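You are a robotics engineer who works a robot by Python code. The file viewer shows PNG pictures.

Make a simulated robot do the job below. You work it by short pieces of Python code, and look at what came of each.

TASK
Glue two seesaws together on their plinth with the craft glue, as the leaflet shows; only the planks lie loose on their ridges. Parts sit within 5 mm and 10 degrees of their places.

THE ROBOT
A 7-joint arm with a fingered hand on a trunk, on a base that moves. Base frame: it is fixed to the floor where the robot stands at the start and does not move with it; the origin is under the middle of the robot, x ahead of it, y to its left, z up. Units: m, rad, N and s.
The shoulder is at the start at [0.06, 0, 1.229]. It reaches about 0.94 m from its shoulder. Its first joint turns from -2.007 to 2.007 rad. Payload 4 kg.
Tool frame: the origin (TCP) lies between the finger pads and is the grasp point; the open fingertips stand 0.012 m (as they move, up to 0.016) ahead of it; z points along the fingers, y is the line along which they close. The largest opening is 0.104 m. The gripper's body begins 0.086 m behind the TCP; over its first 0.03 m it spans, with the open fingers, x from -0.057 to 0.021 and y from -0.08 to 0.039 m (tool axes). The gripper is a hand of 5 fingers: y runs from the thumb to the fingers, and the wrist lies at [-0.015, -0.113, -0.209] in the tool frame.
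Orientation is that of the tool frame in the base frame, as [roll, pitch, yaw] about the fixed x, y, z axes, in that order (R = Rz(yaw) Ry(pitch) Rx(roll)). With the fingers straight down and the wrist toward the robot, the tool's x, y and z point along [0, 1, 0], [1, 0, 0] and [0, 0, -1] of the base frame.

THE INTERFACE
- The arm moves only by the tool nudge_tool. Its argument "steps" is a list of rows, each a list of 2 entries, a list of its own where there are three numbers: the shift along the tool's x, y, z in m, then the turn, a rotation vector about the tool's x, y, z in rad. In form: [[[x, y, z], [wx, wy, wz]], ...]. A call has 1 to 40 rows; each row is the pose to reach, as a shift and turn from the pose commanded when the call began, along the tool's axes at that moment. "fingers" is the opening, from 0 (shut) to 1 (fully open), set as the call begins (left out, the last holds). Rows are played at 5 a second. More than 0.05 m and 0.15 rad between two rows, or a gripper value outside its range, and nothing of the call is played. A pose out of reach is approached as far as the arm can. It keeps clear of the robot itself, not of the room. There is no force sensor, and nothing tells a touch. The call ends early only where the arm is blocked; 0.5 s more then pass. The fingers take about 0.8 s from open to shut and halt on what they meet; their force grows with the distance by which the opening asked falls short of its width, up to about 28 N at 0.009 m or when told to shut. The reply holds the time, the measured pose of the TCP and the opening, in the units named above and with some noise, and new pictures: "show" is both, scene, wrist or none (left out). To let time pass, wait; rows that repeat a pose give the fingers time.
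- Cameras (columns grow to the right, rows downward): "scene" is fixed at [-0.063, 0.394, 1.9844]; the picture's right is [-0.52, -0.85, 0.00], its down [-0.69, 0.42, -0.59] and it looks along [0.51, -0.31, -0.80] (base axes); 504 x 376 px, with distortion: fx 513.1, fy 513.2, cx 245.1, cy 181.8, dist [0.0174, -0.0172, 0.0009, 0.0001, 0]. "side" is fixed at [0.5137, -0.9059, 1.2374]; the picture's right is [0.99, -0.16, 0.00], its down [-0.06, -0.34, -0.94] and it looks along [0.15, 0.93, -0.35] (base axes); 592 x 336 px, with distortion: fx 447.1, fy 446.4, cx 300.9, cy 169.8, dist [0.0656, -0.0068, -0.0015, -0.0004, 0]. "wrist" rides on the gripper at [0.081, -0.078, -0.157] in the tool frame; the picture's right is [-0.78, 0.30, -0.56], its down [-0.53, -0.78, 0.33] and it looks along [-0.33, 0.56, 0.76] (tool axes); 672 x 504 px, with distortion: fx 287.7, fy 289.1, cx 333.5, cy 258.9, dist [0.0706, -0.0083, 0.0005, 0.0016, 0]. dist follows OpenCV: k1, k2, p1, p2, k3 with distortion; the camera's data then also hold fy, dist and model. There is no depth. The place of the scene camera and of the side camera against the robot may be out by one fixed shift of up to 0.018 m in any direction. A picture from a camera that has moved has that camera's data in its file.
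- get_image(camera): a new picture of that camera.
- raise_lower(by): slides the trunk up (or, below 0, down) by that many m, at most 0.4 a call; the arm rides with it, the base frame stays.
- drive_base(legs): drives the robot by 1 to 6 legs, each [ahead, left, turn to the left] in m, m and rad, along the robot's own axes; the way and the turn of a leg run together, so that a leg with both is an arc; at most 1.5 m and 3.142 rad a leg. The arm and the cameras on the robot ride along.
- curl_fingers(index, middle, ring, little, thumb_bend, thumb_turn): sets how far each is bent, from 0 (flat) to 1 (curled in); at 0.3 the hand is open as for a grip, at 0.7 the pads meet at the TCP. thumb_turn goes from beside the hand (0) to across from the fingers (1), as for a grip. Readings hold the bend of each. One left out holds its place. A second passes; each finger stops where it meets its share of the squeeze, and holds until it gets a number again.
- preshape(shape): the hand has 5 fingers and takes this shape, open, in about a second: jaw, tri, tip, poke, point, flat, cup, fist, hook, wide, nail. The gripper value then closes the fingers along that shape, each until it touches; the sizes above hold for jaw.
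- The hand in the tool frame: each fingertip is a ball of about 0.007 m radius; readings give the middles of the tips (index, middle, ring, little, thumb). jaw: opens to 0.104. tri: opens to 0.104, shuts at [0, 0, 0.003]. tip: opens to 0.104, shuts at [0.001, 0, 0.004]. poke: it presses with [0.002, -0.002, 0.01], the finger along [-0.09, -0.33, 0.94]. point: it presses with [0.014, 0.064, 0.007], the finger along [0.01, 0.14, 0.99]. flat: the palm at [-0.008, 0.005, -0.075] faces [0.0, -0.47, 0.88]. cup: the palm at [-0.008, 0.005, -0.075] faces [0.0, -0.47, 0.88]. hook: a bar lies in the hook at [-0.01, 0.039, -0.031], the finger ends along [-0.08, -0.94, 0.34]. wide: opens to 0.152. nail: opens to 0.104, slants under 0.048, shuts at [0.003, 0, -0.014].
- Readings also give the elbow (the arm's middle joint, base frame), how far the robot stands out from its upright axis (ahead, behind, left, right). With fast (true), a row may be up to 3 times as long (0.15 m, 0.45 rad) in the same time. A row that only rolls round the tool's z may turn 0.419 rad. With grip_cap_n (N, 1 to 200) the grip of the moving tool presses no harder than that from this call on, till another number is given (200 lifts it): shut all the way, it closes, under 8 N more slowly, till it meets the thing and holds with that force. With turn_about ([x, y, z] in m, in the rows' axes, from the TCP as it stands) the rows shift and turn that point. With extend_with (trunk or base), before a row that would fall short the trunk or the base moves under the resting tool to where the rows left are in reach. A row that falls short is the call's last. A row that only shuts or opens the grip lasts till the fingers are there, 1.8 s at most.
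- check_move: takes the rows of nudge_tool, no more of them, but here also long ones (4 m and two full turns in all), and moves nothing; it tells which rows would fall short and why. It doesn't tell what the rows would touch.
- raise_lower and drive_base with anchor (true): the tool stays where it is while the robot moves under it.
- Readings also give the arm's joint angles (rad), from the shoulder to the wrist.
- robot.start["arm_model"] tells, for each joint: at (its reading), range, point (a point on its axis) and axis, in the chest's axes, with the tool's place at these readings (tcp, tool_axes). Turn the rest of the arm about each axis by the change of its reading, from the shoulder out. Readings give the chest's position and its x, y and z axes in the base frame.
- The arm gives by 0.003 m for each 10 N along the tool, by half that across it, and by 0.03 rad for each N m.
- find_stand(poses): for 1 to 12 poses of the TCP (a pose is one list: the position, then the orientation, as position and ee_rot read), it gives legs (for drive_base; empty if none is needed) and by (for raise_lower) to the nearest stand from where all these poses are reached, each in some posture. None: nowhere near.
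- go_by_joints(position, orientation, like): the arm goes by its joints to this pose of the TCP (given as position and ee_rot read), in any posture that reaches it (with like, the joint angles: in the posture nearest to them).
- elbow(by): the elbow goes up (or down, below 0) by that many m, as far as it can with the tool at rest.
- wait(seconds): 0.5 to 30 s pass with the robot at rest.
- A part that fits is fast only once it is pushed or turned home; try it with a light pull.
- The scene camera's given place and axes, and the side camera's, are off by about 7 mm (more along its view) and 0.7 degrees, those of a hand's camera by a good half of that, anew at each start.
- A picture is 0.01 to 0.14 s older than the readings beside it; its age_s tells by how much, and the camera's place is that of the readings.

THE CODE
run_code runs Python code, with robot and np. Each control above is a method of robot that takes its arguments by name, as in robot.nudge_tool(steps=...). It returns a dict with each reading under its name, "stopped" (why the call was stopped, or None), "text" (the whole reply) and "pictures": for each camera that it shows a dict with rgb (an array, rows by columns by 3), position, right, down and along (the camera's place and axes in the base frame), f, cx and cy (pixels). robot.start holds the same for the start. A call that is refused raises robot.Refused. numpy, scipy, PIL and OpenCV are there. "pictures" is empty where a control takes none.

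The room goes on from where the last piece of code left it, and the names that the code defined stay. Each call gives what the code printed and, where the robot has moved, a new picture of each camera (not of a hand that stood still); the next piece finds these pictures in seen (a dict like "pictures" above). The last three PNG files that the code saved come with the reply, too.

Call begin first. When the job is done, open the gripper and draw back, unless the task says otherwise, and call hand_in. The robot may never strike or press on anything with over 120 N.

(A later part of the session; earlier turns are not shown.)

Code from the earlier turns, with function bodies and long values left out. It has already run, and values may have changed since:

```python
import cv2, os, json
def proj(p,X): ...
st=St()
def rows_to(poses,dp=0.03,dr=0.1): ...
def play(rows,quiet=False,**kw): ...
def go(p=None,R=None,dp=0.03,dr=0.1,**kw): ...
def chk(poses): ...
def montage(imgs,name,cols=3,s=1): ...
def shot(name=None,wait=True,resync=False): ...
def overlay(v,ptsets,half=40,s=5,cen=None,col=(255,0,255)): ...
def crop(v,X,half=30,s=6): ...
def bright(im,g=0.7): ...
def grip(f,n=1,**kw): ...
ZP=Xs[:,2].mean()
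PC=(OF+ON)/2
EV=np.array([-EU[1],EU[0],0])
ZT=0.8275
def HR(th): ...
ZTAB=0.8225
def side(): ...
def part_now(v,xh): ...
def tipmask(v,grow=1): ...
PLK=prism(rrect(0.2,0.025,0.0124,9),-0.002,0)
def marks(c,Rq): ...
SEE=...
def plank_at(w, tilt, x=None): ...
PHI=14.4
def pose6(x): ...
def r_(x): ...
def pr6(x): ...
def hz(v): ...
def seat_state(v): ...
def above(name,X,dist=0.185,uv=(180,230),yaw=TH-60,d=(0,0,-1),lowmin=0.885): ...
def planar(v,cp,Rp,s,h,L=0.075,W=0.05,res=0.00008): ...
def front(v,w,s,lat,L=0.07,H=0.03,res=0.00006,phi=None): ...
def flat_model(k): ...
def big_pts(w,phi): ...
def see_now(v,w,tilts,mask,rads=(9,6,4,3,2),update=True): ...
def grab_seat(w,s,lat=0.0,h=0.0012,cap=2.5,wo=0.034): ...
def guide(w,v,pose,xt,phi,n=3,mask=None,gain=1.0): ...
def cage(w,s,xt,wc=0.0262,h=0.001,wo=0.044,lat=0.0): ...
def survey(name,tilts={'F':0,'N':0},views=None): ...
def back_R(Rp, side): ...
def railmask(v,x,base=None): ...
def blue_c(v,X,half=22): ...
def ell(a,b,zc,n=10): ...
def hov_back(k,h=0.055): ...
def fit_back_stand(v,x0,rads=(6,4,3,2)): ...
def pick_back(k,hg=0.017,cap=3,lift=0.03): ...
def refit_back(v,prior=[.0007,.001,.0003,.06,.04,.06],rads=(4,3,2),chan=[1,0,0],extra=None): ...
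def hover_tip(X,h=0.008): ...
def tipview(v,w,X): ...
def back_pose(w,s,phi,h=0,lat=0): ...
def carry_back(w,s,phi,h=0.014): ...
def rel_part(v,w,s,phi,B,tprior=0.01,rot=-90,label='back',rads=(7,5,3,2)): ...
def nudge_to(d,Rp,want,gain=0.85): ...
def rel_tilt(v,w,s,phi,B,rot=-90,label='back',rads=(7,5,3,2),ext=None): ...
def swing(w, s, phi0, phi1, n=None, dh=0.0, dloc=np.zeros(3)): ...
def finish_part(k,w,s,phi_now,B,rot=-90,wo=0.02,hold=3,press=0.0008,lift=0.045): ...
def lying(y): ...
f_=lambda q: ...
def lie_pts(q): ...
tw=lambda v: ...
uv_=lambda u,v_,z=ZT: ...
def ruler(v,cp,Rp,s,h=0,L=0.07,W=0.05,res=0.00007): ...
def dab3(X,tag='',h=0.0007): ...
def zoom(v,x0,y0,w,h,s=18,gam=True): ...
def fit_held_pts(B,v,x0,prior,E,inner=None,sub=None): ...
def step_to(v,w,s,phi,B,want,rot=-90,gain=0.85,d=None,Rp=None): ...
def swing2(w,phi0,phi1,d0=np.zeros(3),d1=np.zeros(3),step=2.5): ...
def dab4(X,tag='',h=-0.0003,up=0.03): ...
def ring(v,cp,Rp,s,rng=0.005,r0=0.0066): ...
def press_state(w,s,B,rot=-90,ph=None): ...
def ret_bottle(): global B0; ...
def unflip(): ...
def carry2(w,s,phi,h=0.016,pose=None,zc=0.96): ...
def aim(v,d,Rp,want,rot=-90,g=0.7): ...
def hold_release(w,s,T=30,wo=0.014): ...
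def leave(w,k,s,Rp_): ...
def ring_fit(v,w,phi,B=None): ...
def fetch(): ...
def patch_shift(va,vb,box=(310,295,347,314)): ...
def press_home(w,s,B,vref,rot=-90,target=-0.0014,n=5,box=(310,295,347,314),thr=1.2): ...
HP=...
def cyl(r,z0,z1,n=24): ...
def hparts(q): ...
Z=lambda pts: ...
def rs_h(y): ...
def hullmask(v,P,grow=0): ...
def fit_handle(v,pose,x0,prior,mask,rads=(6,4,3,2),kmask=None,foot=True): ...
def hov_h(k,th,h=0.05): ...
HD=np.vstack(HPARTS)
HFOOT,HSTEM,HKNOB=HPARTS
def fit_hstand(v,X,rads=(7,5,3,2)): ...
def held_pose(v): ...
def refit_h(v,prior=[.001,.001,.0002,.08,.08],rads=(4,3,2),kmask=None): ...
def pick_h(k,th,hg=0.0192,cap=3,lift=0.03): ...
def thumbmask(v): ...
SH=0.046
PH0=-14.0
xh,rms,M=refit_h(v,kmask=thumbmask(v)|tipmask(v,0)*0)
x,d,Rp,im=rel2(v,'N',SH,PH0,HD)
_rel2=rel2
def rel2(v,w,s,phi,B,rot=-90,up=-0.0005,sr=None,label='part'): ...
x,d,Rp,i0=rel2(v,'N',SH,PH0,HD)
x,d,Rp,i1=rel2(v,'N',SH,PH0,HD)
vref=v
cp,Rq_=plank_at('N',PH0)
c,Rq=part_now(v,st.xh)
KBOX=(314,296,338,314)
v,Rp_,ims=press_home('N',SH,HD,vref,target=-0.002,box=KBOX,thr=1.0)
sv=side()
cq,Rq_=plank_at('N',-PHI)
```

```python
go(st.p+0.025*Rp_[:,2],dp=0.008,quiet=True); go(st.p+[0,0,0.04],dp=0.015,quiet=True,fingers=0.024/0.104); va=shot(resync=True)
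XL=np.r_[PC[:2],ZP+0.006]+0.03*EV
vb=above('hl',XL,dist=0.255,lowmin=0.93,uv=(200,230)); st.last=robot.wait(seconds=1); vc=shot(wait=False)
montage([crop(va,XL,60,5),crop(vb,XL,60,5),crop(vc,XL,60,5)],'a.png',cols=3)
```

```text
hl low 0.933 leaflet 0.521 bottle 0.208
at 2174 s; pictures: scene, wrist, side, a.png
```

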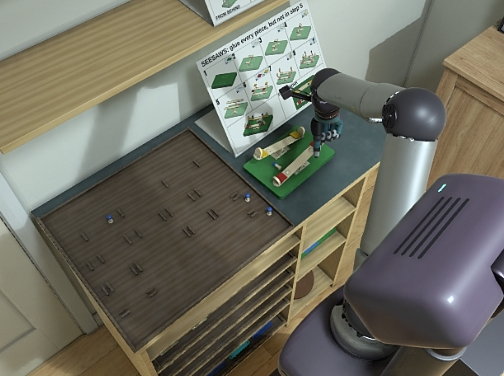

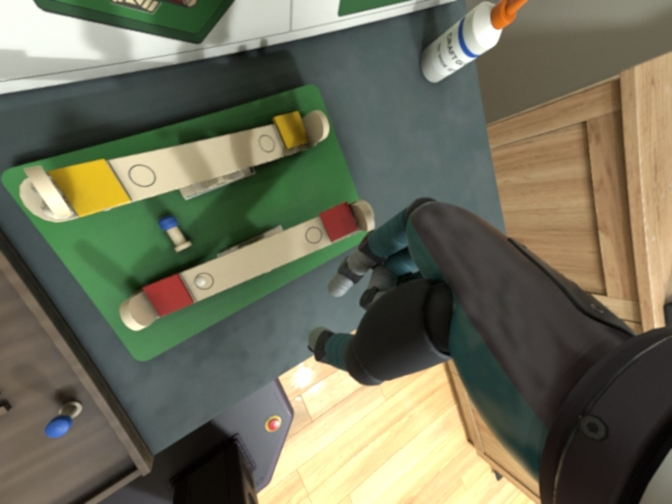

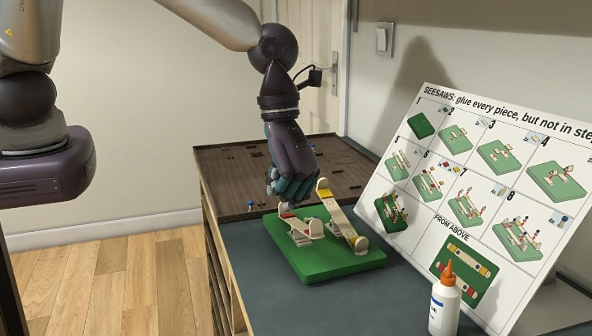

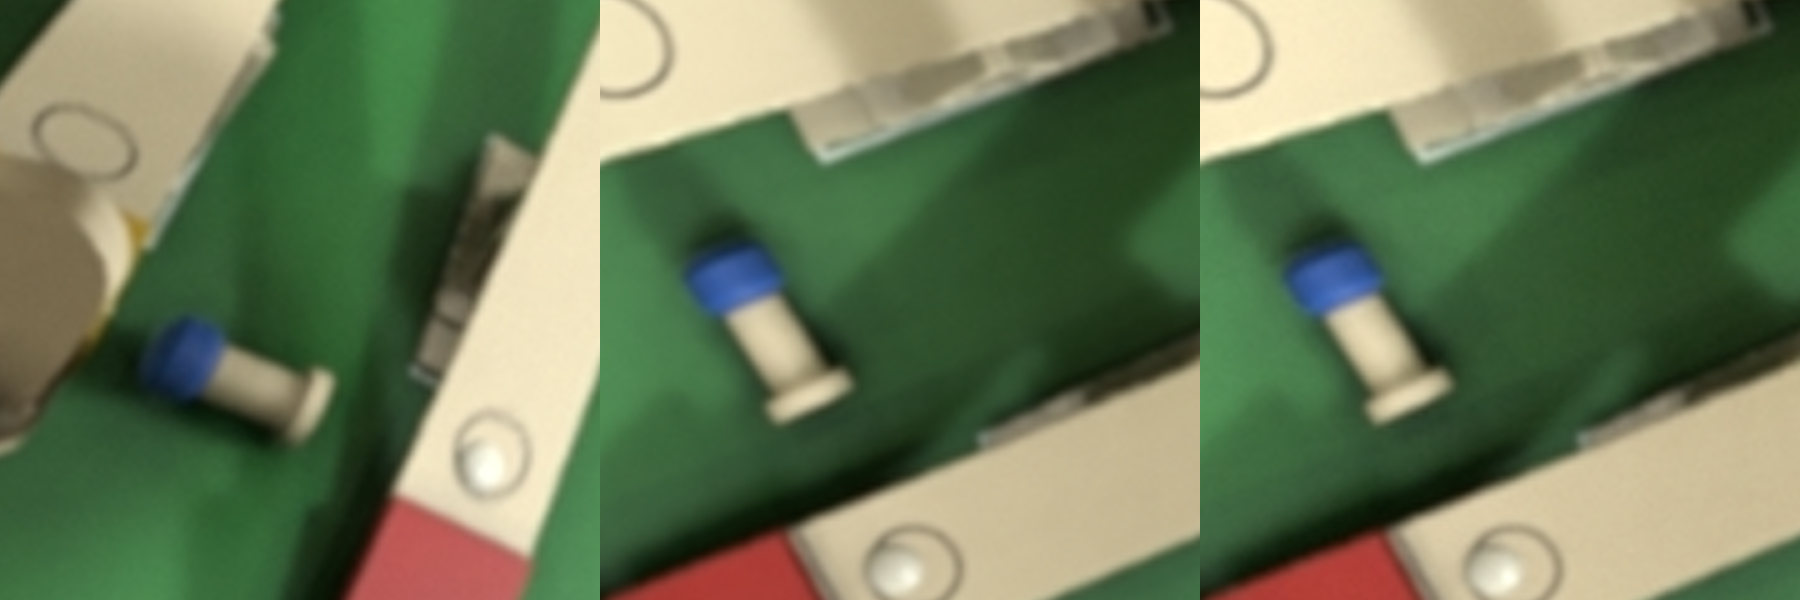

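```python
VL=vb
TP3=np.array([-0.002,0.0008,0.0035])
def hov_h(k,th,h=0.05):
    R=HR(th); return np.array([*HP[k][:2],ZT+h])-R@TP3*[1,1,0],R
def pick_h(k,th,hg=0.0192,cap=3.5,lift=0.03):
    v=shot(wait=False,resync=True); x,rms,M=fit_hstand(v,HP[k]); print(k,'seen',np.round((x[:2]-HP[k][:2])*1000,1),rms,np.round(v['tips'][[0,1,4]].ravel()*1000,1)); assert np.linalg.norm(x[:2]-HP[k][:2])<0.005 and rms[0][0]>15
    ims=[bright(overlay(v,M,33,6))]; R=HR(th); pg=np.array([x[0],x[1],ZT+hg])-R@TP3
    go(pg+[0,0,0.013],R,dp=0.012,quiet=True); v=shot(wait=False); err=v['p']-st.p
    go(pg-0.6*err,R,dp=0.006,quiet=True); v=shot()
    for i in range(2):
        xa,rms,M=fit_hstand(v,x,(4,3,2)); ca=v['R'].T@(np.r_[xa[:2],ZT]-v['p']); print('open: base in tool',np.round(ca*1000,1),rms)
        e=ca-(TP3+[0,0,hg])
        if (abs(e[0])<0.0015 and abs(e[1])<0.002 and abs(e[2])<0.0012) or i==1: break
        go(st.p+v['R']@e*0.8,quiet=True); v=shot()
    ims.append(bright(overlay(v,M,33,6)))
    r=grip(0,grip_cap_n=cap); v=shot(wait=False); t=v['tips']; cb=v['R'].T@(np.r_[xa[:2],ZT]-v['p']); print('closed w',r['gripper_width'],'tips',np.round(t[[0,1,4]].ravel()*1000,1),'base z',round(cb[2]*1000,1)); ims.append(bright(crop(v,v['p']+v['R']@[0,0,0.01],33,6)))
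    go(st.p+[0,0,lift],dp=0.008,quiet=True); v=shot(wait=False,resync=True); t=v['tips']
    st.xh=np.array([-0.002,t[4,1]+0.0115,(ca[2]+cb[2])/2,0,0,0]); st.xh,rms,M=refit_h(v,prior=[.002,.002,.0002,.1,.1],rads=(5,3,2),kmask=thumbmask(v)); print(np.round(t[[0,1,4]].ravel()*1000,1),v['clock'])
    return ims+[bright(overlay(v,M,33,6)),zoom(v,295,290,50,50,8)],v
hv,Rh=hov_h('hC',25); path=[(np.r_[hv[:2],0.95],Rh),(hv+[0,0,0.012],Rh),(hv,Rh)]; c_=chk(path+[(hv-[0,0,0.03],Rh)]); print(c_); assert c_.startswith('every')
st.last=robot.preshape(shape='tri')
play(rows_to(path[:1],0.04,0.14),fingers=0.026/0.104,quiet=True); play(rows_to(path[1:],0.025),quiet=True); assert st.ok
ims,v=pick_h('hC',25)
montage(ims+[crop(side(),v['p'],20,10)],'a.png',cols=3)
```

```text
every row is in reach
fingertips at the last pose, as now bent (base frame): [[0.638, -0.027, 0.842], [0.621, -0.045, 0.893], [0.625, -0.061, 0.901], [0.628, -0.072, 0.908], [0.603, -0.044, 0.843]]
hC seen [-1.2  1.1] [(36, 0.08, 0.15), (20, 0.1, 0.22)] [  9.3  20.7   4.2  -9.5  20.6   4.4   0.3 -21.2   2.8]
open: base in tool [-1.1  2.  22.9] [(39, 0.13, 0.22), (21, -0.04, 0.29)]
closed w 0.0014 tips [  9.1   7.6   3.7  -9.3   6.3   3.7   0.  -10.9   3.3] base z 23.0
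in hand [ 0.4  0.5 23. ] [1.2 3.1] [(28, -0.06, 0.34), (17, 0.11, 0.12)] tips [  9.1   7.6   3.7   0.  -10.9   3.3]
[  9.1   7.6   3.7  -9.3   6.3   3.7   0.  -10.9   3.3] 2184.7
at 2185 s; pictures: scene, wrist, side, a.png
```

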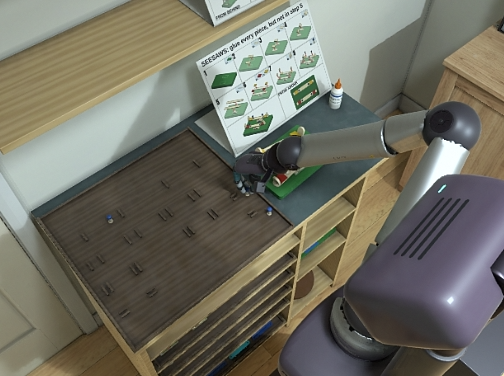

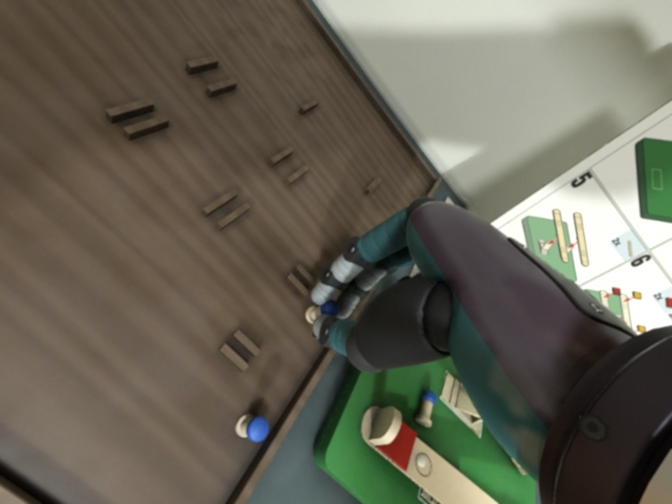

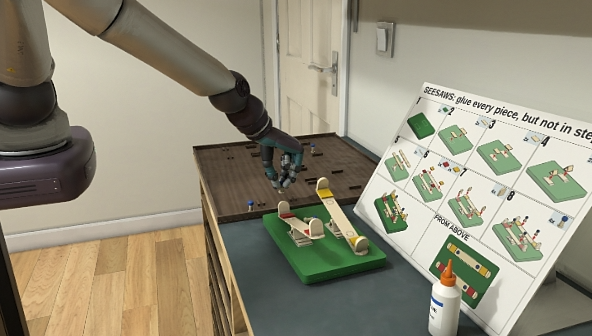

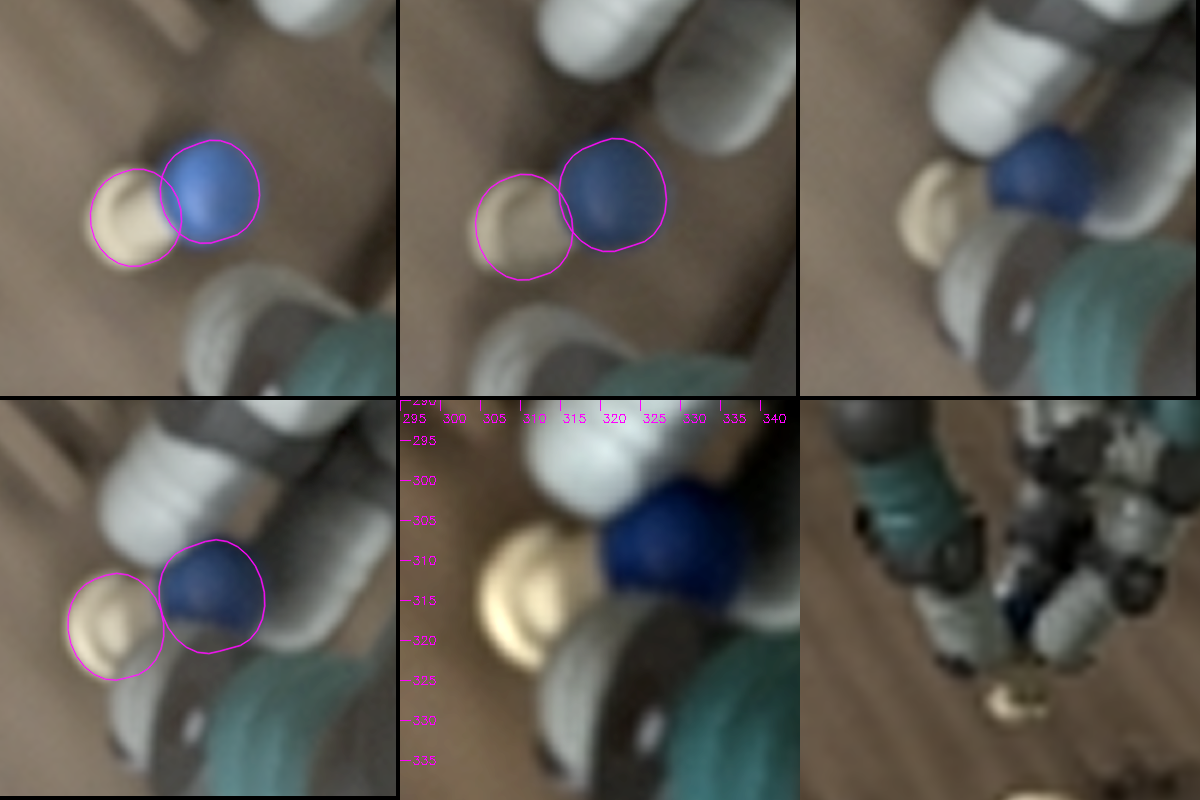

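```python
TP3=np.array([0.0,0.0008,0.0035])
vpick=v
v=carry2('N',SH,PH0,h=0.016,zc=0.972); print('shift',patch_shift(vpick,v,(322,300,338,313)))
x,d,Rp,i0=rel2(v,'N',SH,PH0,HD)
v=aim(v,d,Rp,[0,0,0.003]); x,d,Rp,i1=rel2(v,'N',SH,PH0,HD); vref=v
c,Rq=part_now(v,st.xh)
montage([i0,i1,crop(v,c,35,8),crop(side(),c,26,10)],'a.png',cols=2)
```

```text
[0.604, 0.817, 0.628, 1.778, 1.648, -1.354, -0.78]
shift (array([-5.6,  4.4]), 0.7699283361434937)
N along 1.3 across 0.6 yaw -0.8 tilt -14.0 up -0.0 [(77, 0.13)]
   part t 2190: along -1.5 across 0.2 up 16.6 | roll 0.3 pitch 0.0 yaw -0.2 | ring -0.2 0.0 0.13
N along 1.3 across 0.1 yaw -1.0 tilt -14.0 up -0.0 [(76, 0.27)]
   part t 2192: along 0.2 across -0.9 up 3.8 | roll 0.3 pitch -0.1 yaw -0.1 | ring -0.2 -0.2 0.07
at 2192 s; pictures: scene, wrist, side, a.png
```

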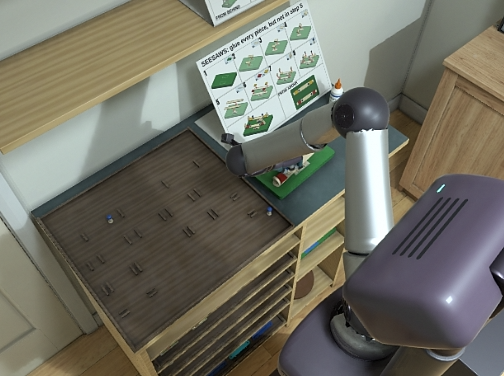

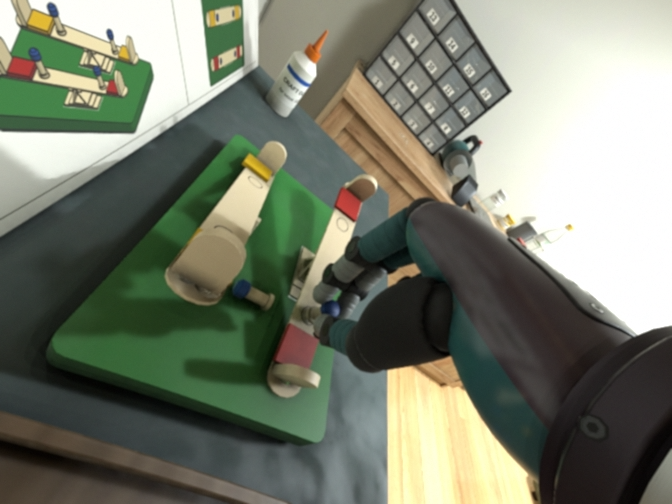

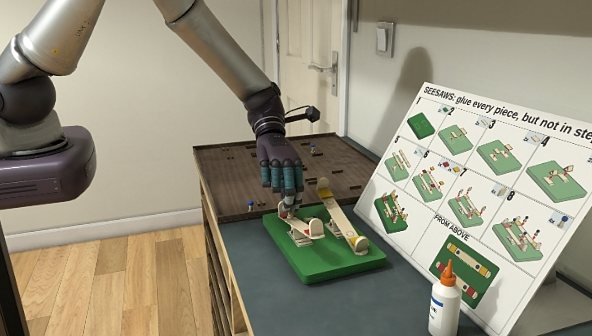

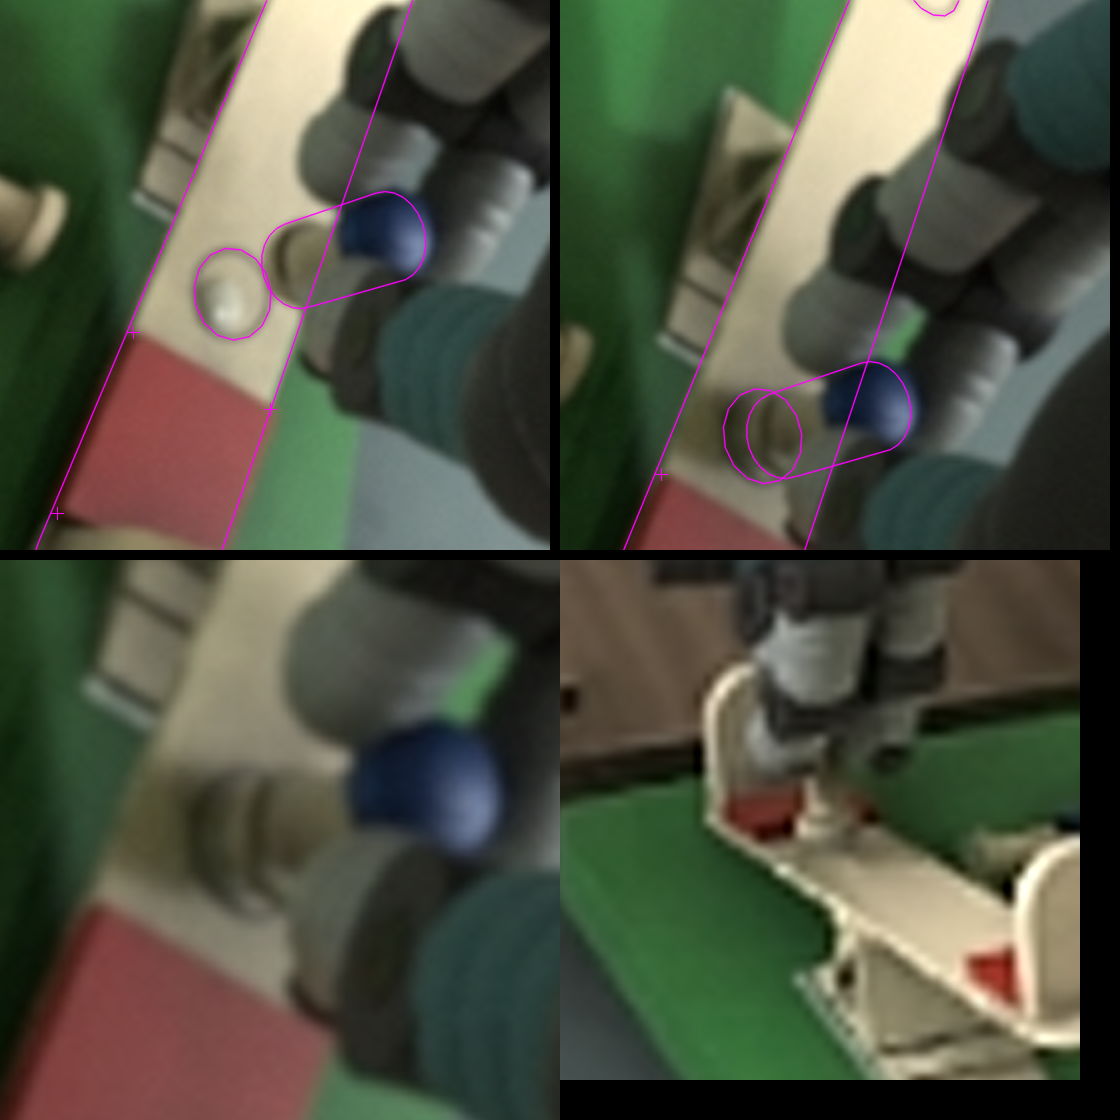

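```python
def knob_px(v):
    sub=cv2.resize(v['rgb'][285:330,305:350].astype('f4'),None,fx=4,fy=4,interpolation=cv2.INTER_CUBIC)
    m=((sub[...,2]-sub[...,0])>0.3*sub[...,2]+6); ys,xs=np.nonzero(m)
    return (np.array([xs.mean(),ys.mean()])/4+[305,285],m.sum()/16) if m.sum()>50 else (np.array([0.,0.]),0)
def press_h(w,s,vref,target=-0.0015,n=5,thr=0.9):
    ims=[]; k0=knob_px(vref)[0]
    for i in range(n):
        v,d,h,Rp_,im=press_state(w,s,HD); ims.append(zoom(v,290,285,60,55,8)); k,ar=knob_px(v); sh=k-k0; print('   knob shift',np.round(sh,2),ar)
        if h[2]<target+0.0004 or np.linalg.norm(sh)>=thr or i==n-1: break
        go(st.p-Rp_[:,2]*min(h[2]-target,0.0009),quiet=True)
    return v,Rp_,ims
go(st.p+Rp@np.array([0,-0.0007,-0.0028]),dp=0.0015,quiet=True)
v,Rp_,ims=press_h('N',SH,vref)
sv=side(); cq,Rq_=plank_at('N',-PHI)
montage([zoom(vref,290,285,60,55,8)]+ims+[overlay(sv,[PLK@Rq_.T+cq],40,6)],'a.png',cols=3)
```

```text
N along 1.6 across -0.1 yaw -0.7 tilt -14.4 up -0.0 [(76, 0.25)]
   part t 2193: along -0.3 across 0.5 up 0.8 | roll 0.3 pitch -0.5 yaw -0.4 | ring 0.2 -0.2 0.07
   over rest [ 1.3 -0.7  0.4] err [0.6 0.7 0.3] tips [  9.1   7.6   3.7  -0.4 -11.3   3.2]
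   knob shift [-0.1  -0.09] 167.4375
N along 0.7 across -0.2 yaw -0.7 tilt -14.4 up -0.0 [(73, 0.25)]
   part t 2194: along 0.2 across 1.4 up 1.1 | roll 0.4 pitch -0.4 yaw -0.4 | ring -0.0 -0.2 0.07
   over rest [ 0.7 -1.5  0.6] err [-0.  -0.1  1.5] tips [  9.1   7.6   3.7  -0.4 -11.3   3.2]
   knob shift [0.3 0. ] 174.4375
N along 0.7 across -0.4 yaw -0.7 tilt -14.4 up -0.0 [(71, 0.29)]
   part t 2195: along 0.7 across 1.3 up 0.9 | roll 0.3 pitch -0.4 yaw -0.3 | ring -0.2 -0.2 0.07
   over rest [ 1.  -1.2  0.4] err [0.3 0.2 2.2] tips [  9.    7.5   4.9  -0.4 -11.3   3.2]
   knob shift [ 0.43 -0.38] 178.5
N along 0.7 across 0.2 yaw -0.4 tilt -14.4 up -0.0 [(76, 0.27)]
   part t 2197: along 0.8 across 0.7 up -1.5 | roll 0.5 pitch -0.4 yaw -0.6 | ring -0.0 -0.4 0.08
   over rest [ 1.3 -1.  -2. ] err [0.6 0.3 0.7] tips [  9.3   7.8   3.7  -0.4 -11.3   3.2]
   knob shift [ 1.76 -0.82] 196.0625
at 2197 s; pictures: scene, wrist, side, a.png
```

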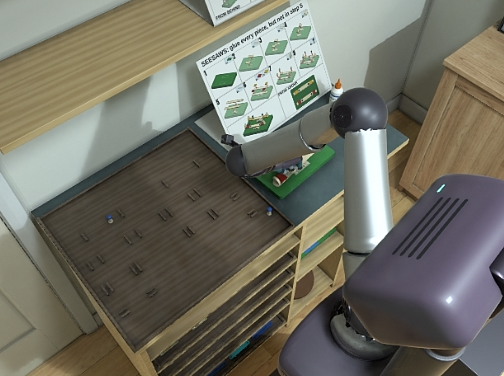

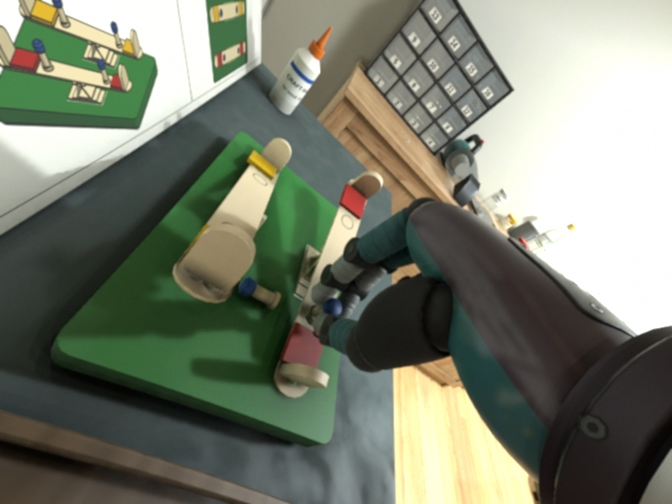

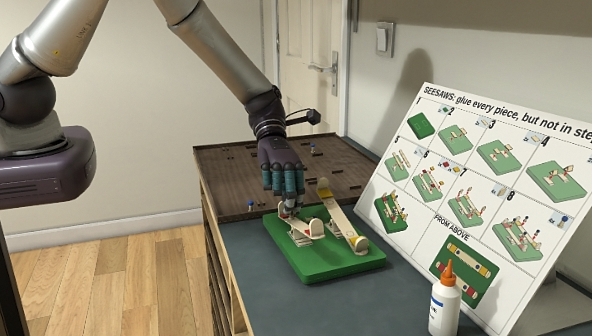

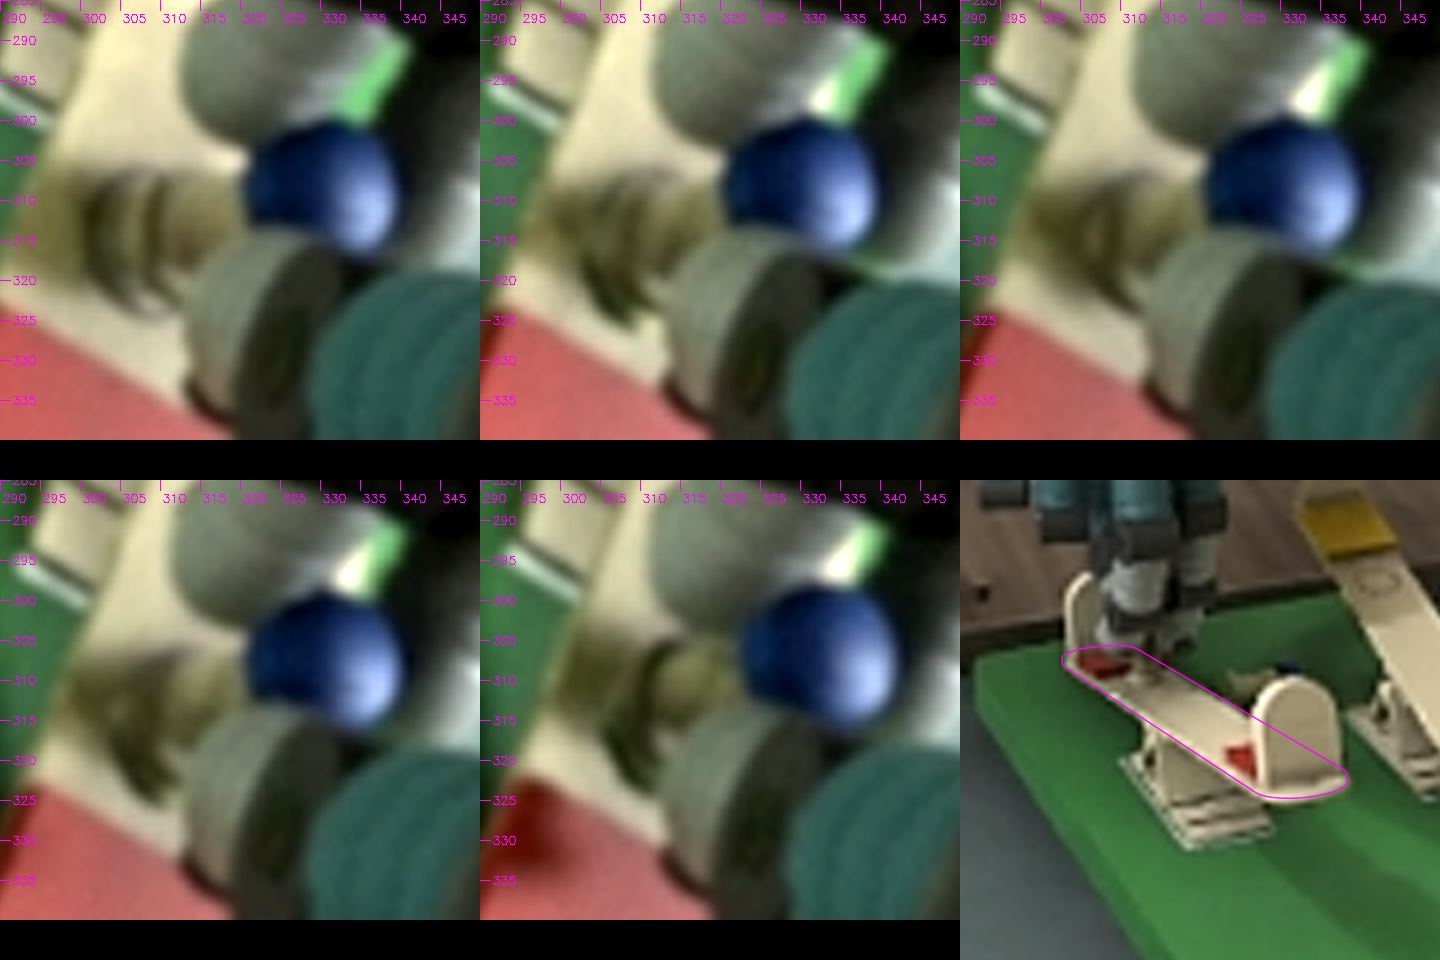

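```python
def bond_test(w,s,dphi=9):
    ph0=-np.sign(s)*PHI; ph1=ph0+np.sign(s)*dphi; v=shot(wait=False); st.p=v['p'].copy(); st.R=v['R'].copy(); p0,R0=st.p.copy(),st.R.copy()
    s0=side(); swing2(w,ph0,ph1,step=2.3); v1=shot(); s1=side()
    c1,R1=plank_at(w,ph1); c0,R0_=plank_at(w,ph0); cen=proj(s1,c1)[0]
    montage([overlay(s0,[PLK@R0_.T+c0],42,7,cen=cen),overlay(s1,[PLK@R1.T+c1],42,7,cen=cen),zoom(v,285,280,65,65,9),zoom(v1,285,280,65,65,9)],'a.png',cols=2)
    return ph1,v1
st.last=robot.wait(seconds=30)
ph1,v=bond_test('N',SH)
```

```text
at 2228 s; pictures: scene, wrist, side, a.png
```

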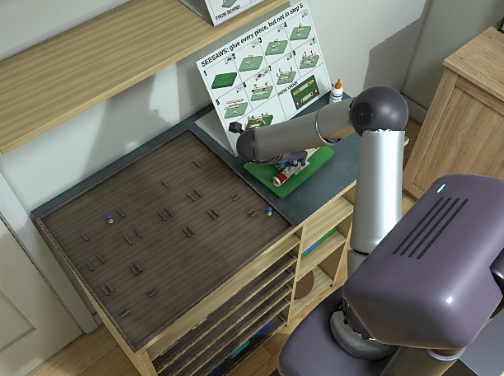

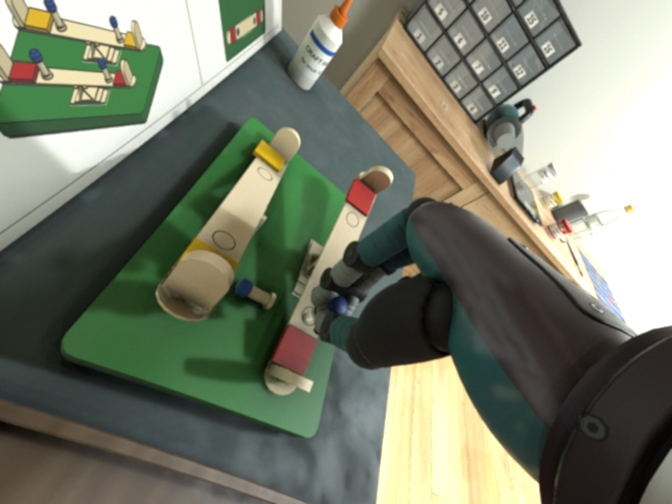

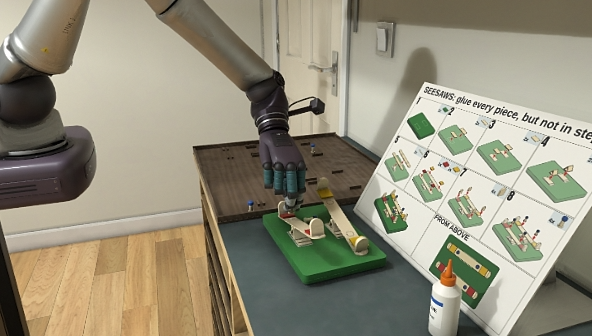

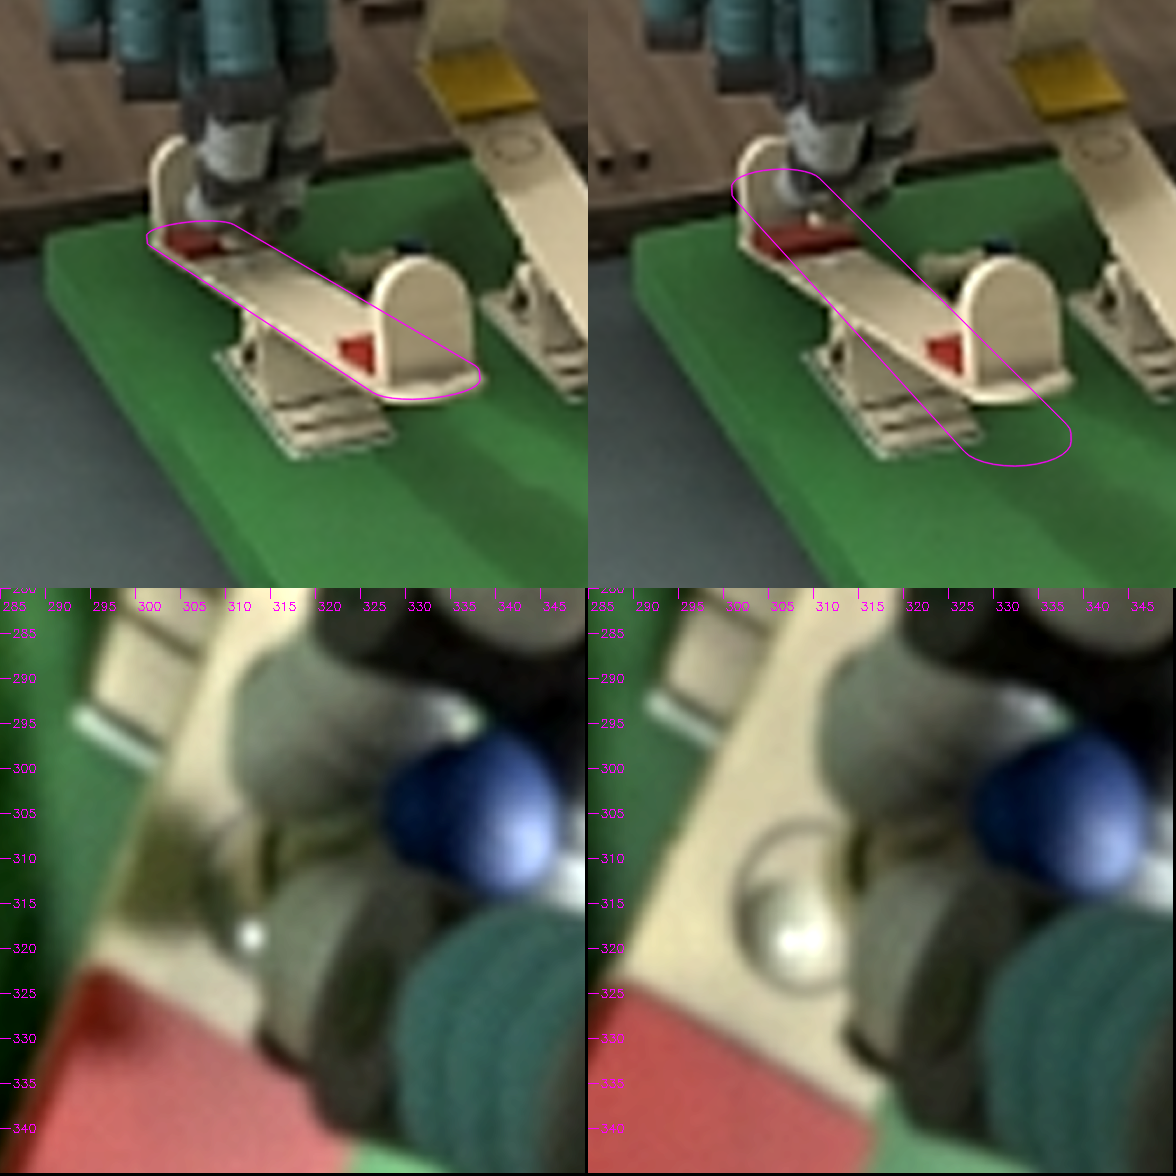

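```python
print(np.round(v['tips'][[0,1,4]].ravel()*1000,1))
st.xh=np.array([0.0,-0.0003,0.0153,0.02,0.02,0])
x,rms,M=fit_handle(v,held_pose(v),st.xh[:5],[.0007,.0007,.002,.015,.015],tipmask(v,0),(5,3,2),kmask=thumbmask(v),foot=False); print(np.round(x[:3]*1000,1),np.degrees(x[3:]).round(1),rms)
sv=side(); c,Rq=part_now(v,np.r_[x,0])
montage([overlay(v,M,30,10),overlay(sv,[HFOOT@Rq.T+c,HKNOB@Rq.T+c],15,20),zoom(v,300,285,55,50,11)],'a.png',cols=3)
```

```text
[ 9.   5.1  3.8 -8.6  5.4  3.3 -0.5 -8.8  3.4]
[ 0.2  0.9 12.6] [1.2 0.9] [(35, 0.12, 0.46), (0, 0, 0)]
at 2228 s; pictures: a.png
```

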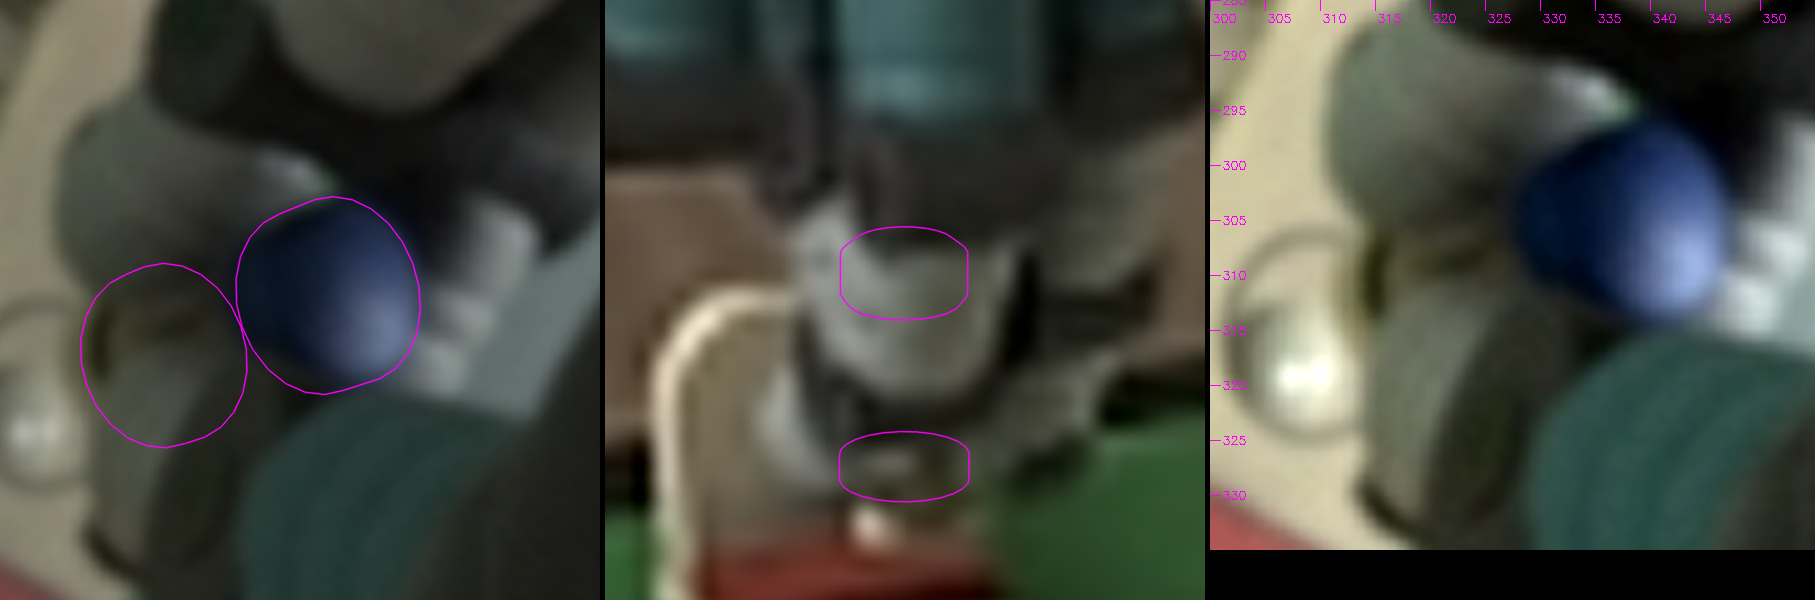

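```python
st.xh=np.array([0.0,0.0003,0.0142,0.02,0.02,0])
p,R=back_pose('N',0.045,-14.2,0.006); go(p,R,dp=0.005,dr=0.06,quiet=True); v=shot(); x,d,Rp,i0=rel2(v,'N',SH,-14.2,HD)
v=nudge_to(d,Rp,[-0.001,0,0.0025]); v=shot(); x,d,Rp,i1=rel2(v,'N',SH,-14.2,HD); vref=v
go(st.p+Rp@np.array([-0.6*(d[0]+0.001),-0.6*d[1],-0.0015]),quiet=True)
def knob_px(v):
    sub=cv2.resize(v['rgb'][285:330,305:360].astype('f4'),None,fx=4,fy=4,interpolation=cv2.INTER_CUBIC)
    m=((sub[...,2]-sub[...,0])>0.3*sub[...,2]+6); ys,xs=np.nonzero(m)
    return (np.array([xs.mean(),ys.mean()])/4+[305,285],m.sum()/16) if m.sum()>50 else (np.array([0.,0.]),0)
v,Rp_,ims=press_h('N',SH,vref,target=-0.002,n=4,thr=0.6)
sv=side(); cq,Rq_=plank_at('N',-PHI)
montage([zoom(vref,290,285,60,55,8)]+ims+[crop(sv,v['p'],20,12)],'a.png',cols=3)
```

```text
N along 1.0 across 0.4 yaw -0.6 tilt -14.2 up -0.0 [(77, 0.36)]
   part t 2230: along -1.5 across -0.5 up 6.1 | roll -0.3 pitch 0.0 yaw -0.3 | ring -0.2 -0.2 0.08
N along 0.7 across 0.1 yaw -0.7 tilt -14.2 up -0.0 [(75, 0.29)]
   part t 2231: along -1.3 across -0.4 up 2.5 | roll -0.4 pitch 0.1 yaw -0.2 | ring -0.4 -0.2 0.09
N along 1.3 across 0.5 yaw -0.5 tilt -14.4 up -0.0 [(77, 0.37)]
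   part t 2232: along -2.3 across -0.3 up 1.2 | roll -0.3 pitch -0.2 yaw -0.3 | ring 0.4 -0.4 0.08
   over rest [-0.8 -0.6  0.7] err [-0.5  0.3 -0.3] tips [ 9.   5.1  3.8 -0.5 -8.8  3.4]
   knob shift [0.1 0. ] 208.4375
N along 1.3 across 0.5 yaw -0.4 tilt -14.4 up -0.0 [(76, 0.29)]
   part t 2233: along -2.6 across -0.0 up 1.0 | roll -0.2 pitch -0.3 yaw -0.3 | ring 0.4 -0.4 0.08
   over rest [-1.2 -0.7  0.6] err [-0.9  0.1  0.4] tips [ 9.   5.1  3.8 -0.5 -8.8  3.4]
   knob shift [0.05 0.12] 206.9375
N along 0.3 across -0.2 yaw -0.5 tilt -14.4 up 0.0 [(73, 0.34)]
   part t 2234: along -2.6 across -0.3 up -0.5 | roll -0.2 pitch -0.2 yaw -0.3 | ring 0.4 -0.4 0.08
   over rest [-2.2  0.1 -0.9] err [-1.9  0.9 -0.2] tips [ 9.   5.1  3.8 -0.5 -8.8  3.4]
   knob shift [ 0.74 -0.31] 207.9375
at 2234 s; pictures: scene, wrist, side, a.png
```

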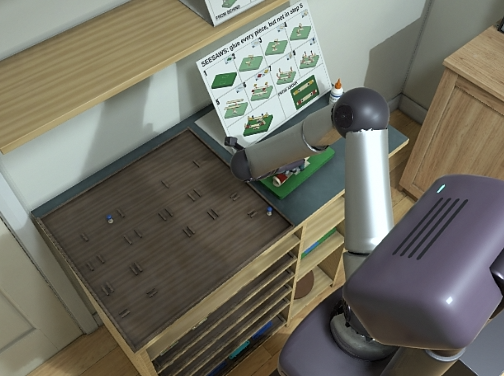

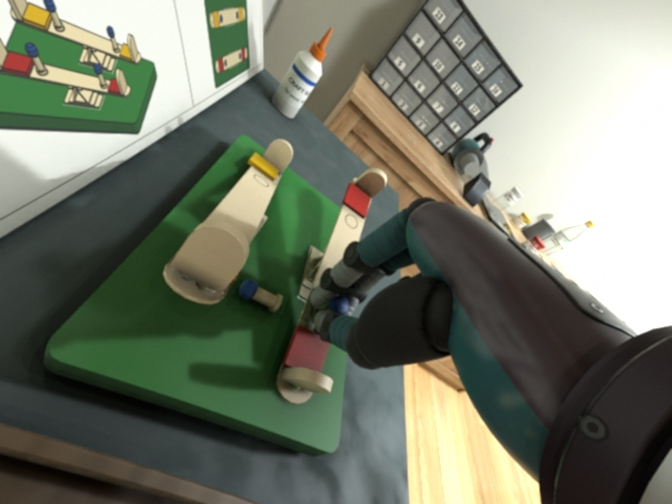

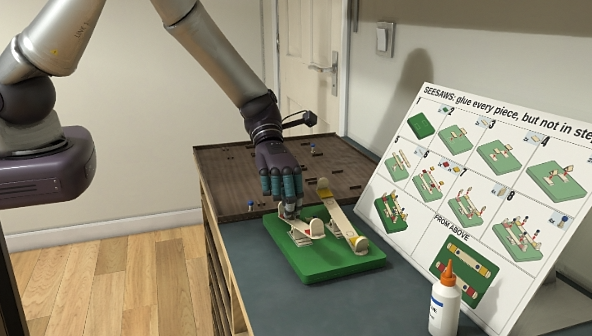

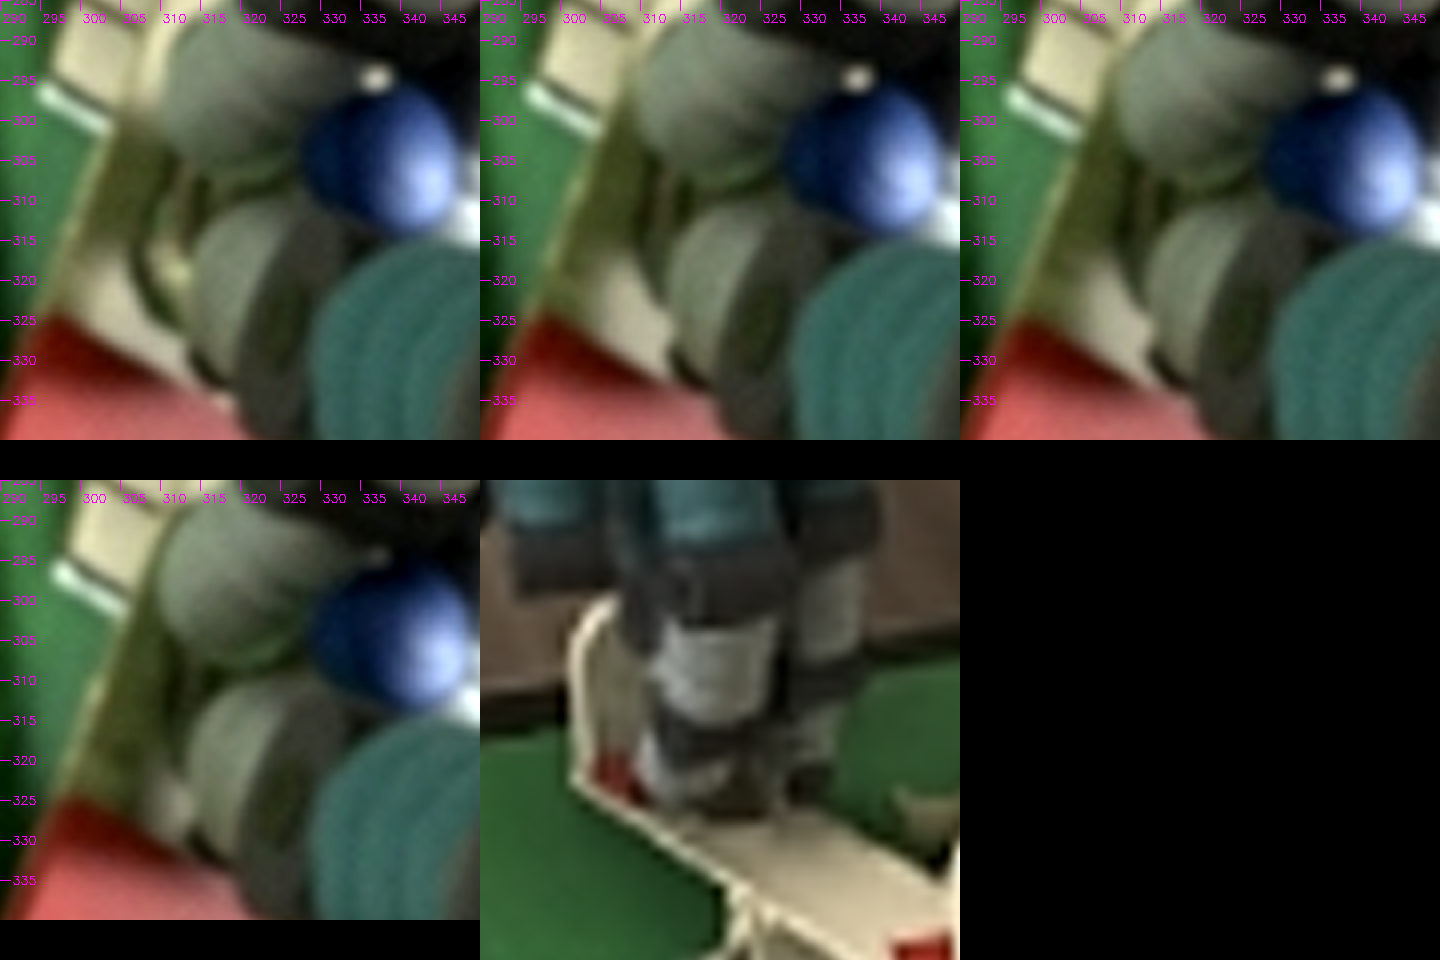

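```python
go(st.p+Rp_@np.array([0.0014,0,-0.0002]),quiet=True); v,d,h,Rp_,im=press_state('N',SH,HD); print(knob_px(v),knob_px(vref))
for i in range(3):
    st.last=robot.wait(seconds=8); v=shot(wait=False); print(v['clock'],knob_px(v))
ph1,v=bond_test('N',SH,7); print(knob_px(v))
```

```text
N along 1.9 across 0.3 yaw -0.3 tilt -14.4 up -0.0 [(81, 0.29)]
   part t 2236: along -1.5 across 0.0 up -0.0 | roll -0.2 pitch -0.3 yaw -0.5 | ring 0.6 -0.4 0.07
   over rest [ 0.7 -0.5 -0.5] err [-0.4  0.3  0.4] tips [ 8.6  5.   4.8 -0.2 -7.2  3. ]
(array([338.7857, 303.412 ]), np.float64(186.375)) (array([337.877 , 304.5173]), np.float64(212.5))
2243.5 (array([339.3574, 303.7369]), np.float64(204.375))
2251.5 (array([339.1644, 302.7701]), np.float64(178.875))
2259.5 (array([339.2503, 302.5838]), np.float64(181.4375))
(array([339.4347, 302.8128]), np.float64(204.25))
at 2261 s; pictures: scene, wrist, side, a.png
```

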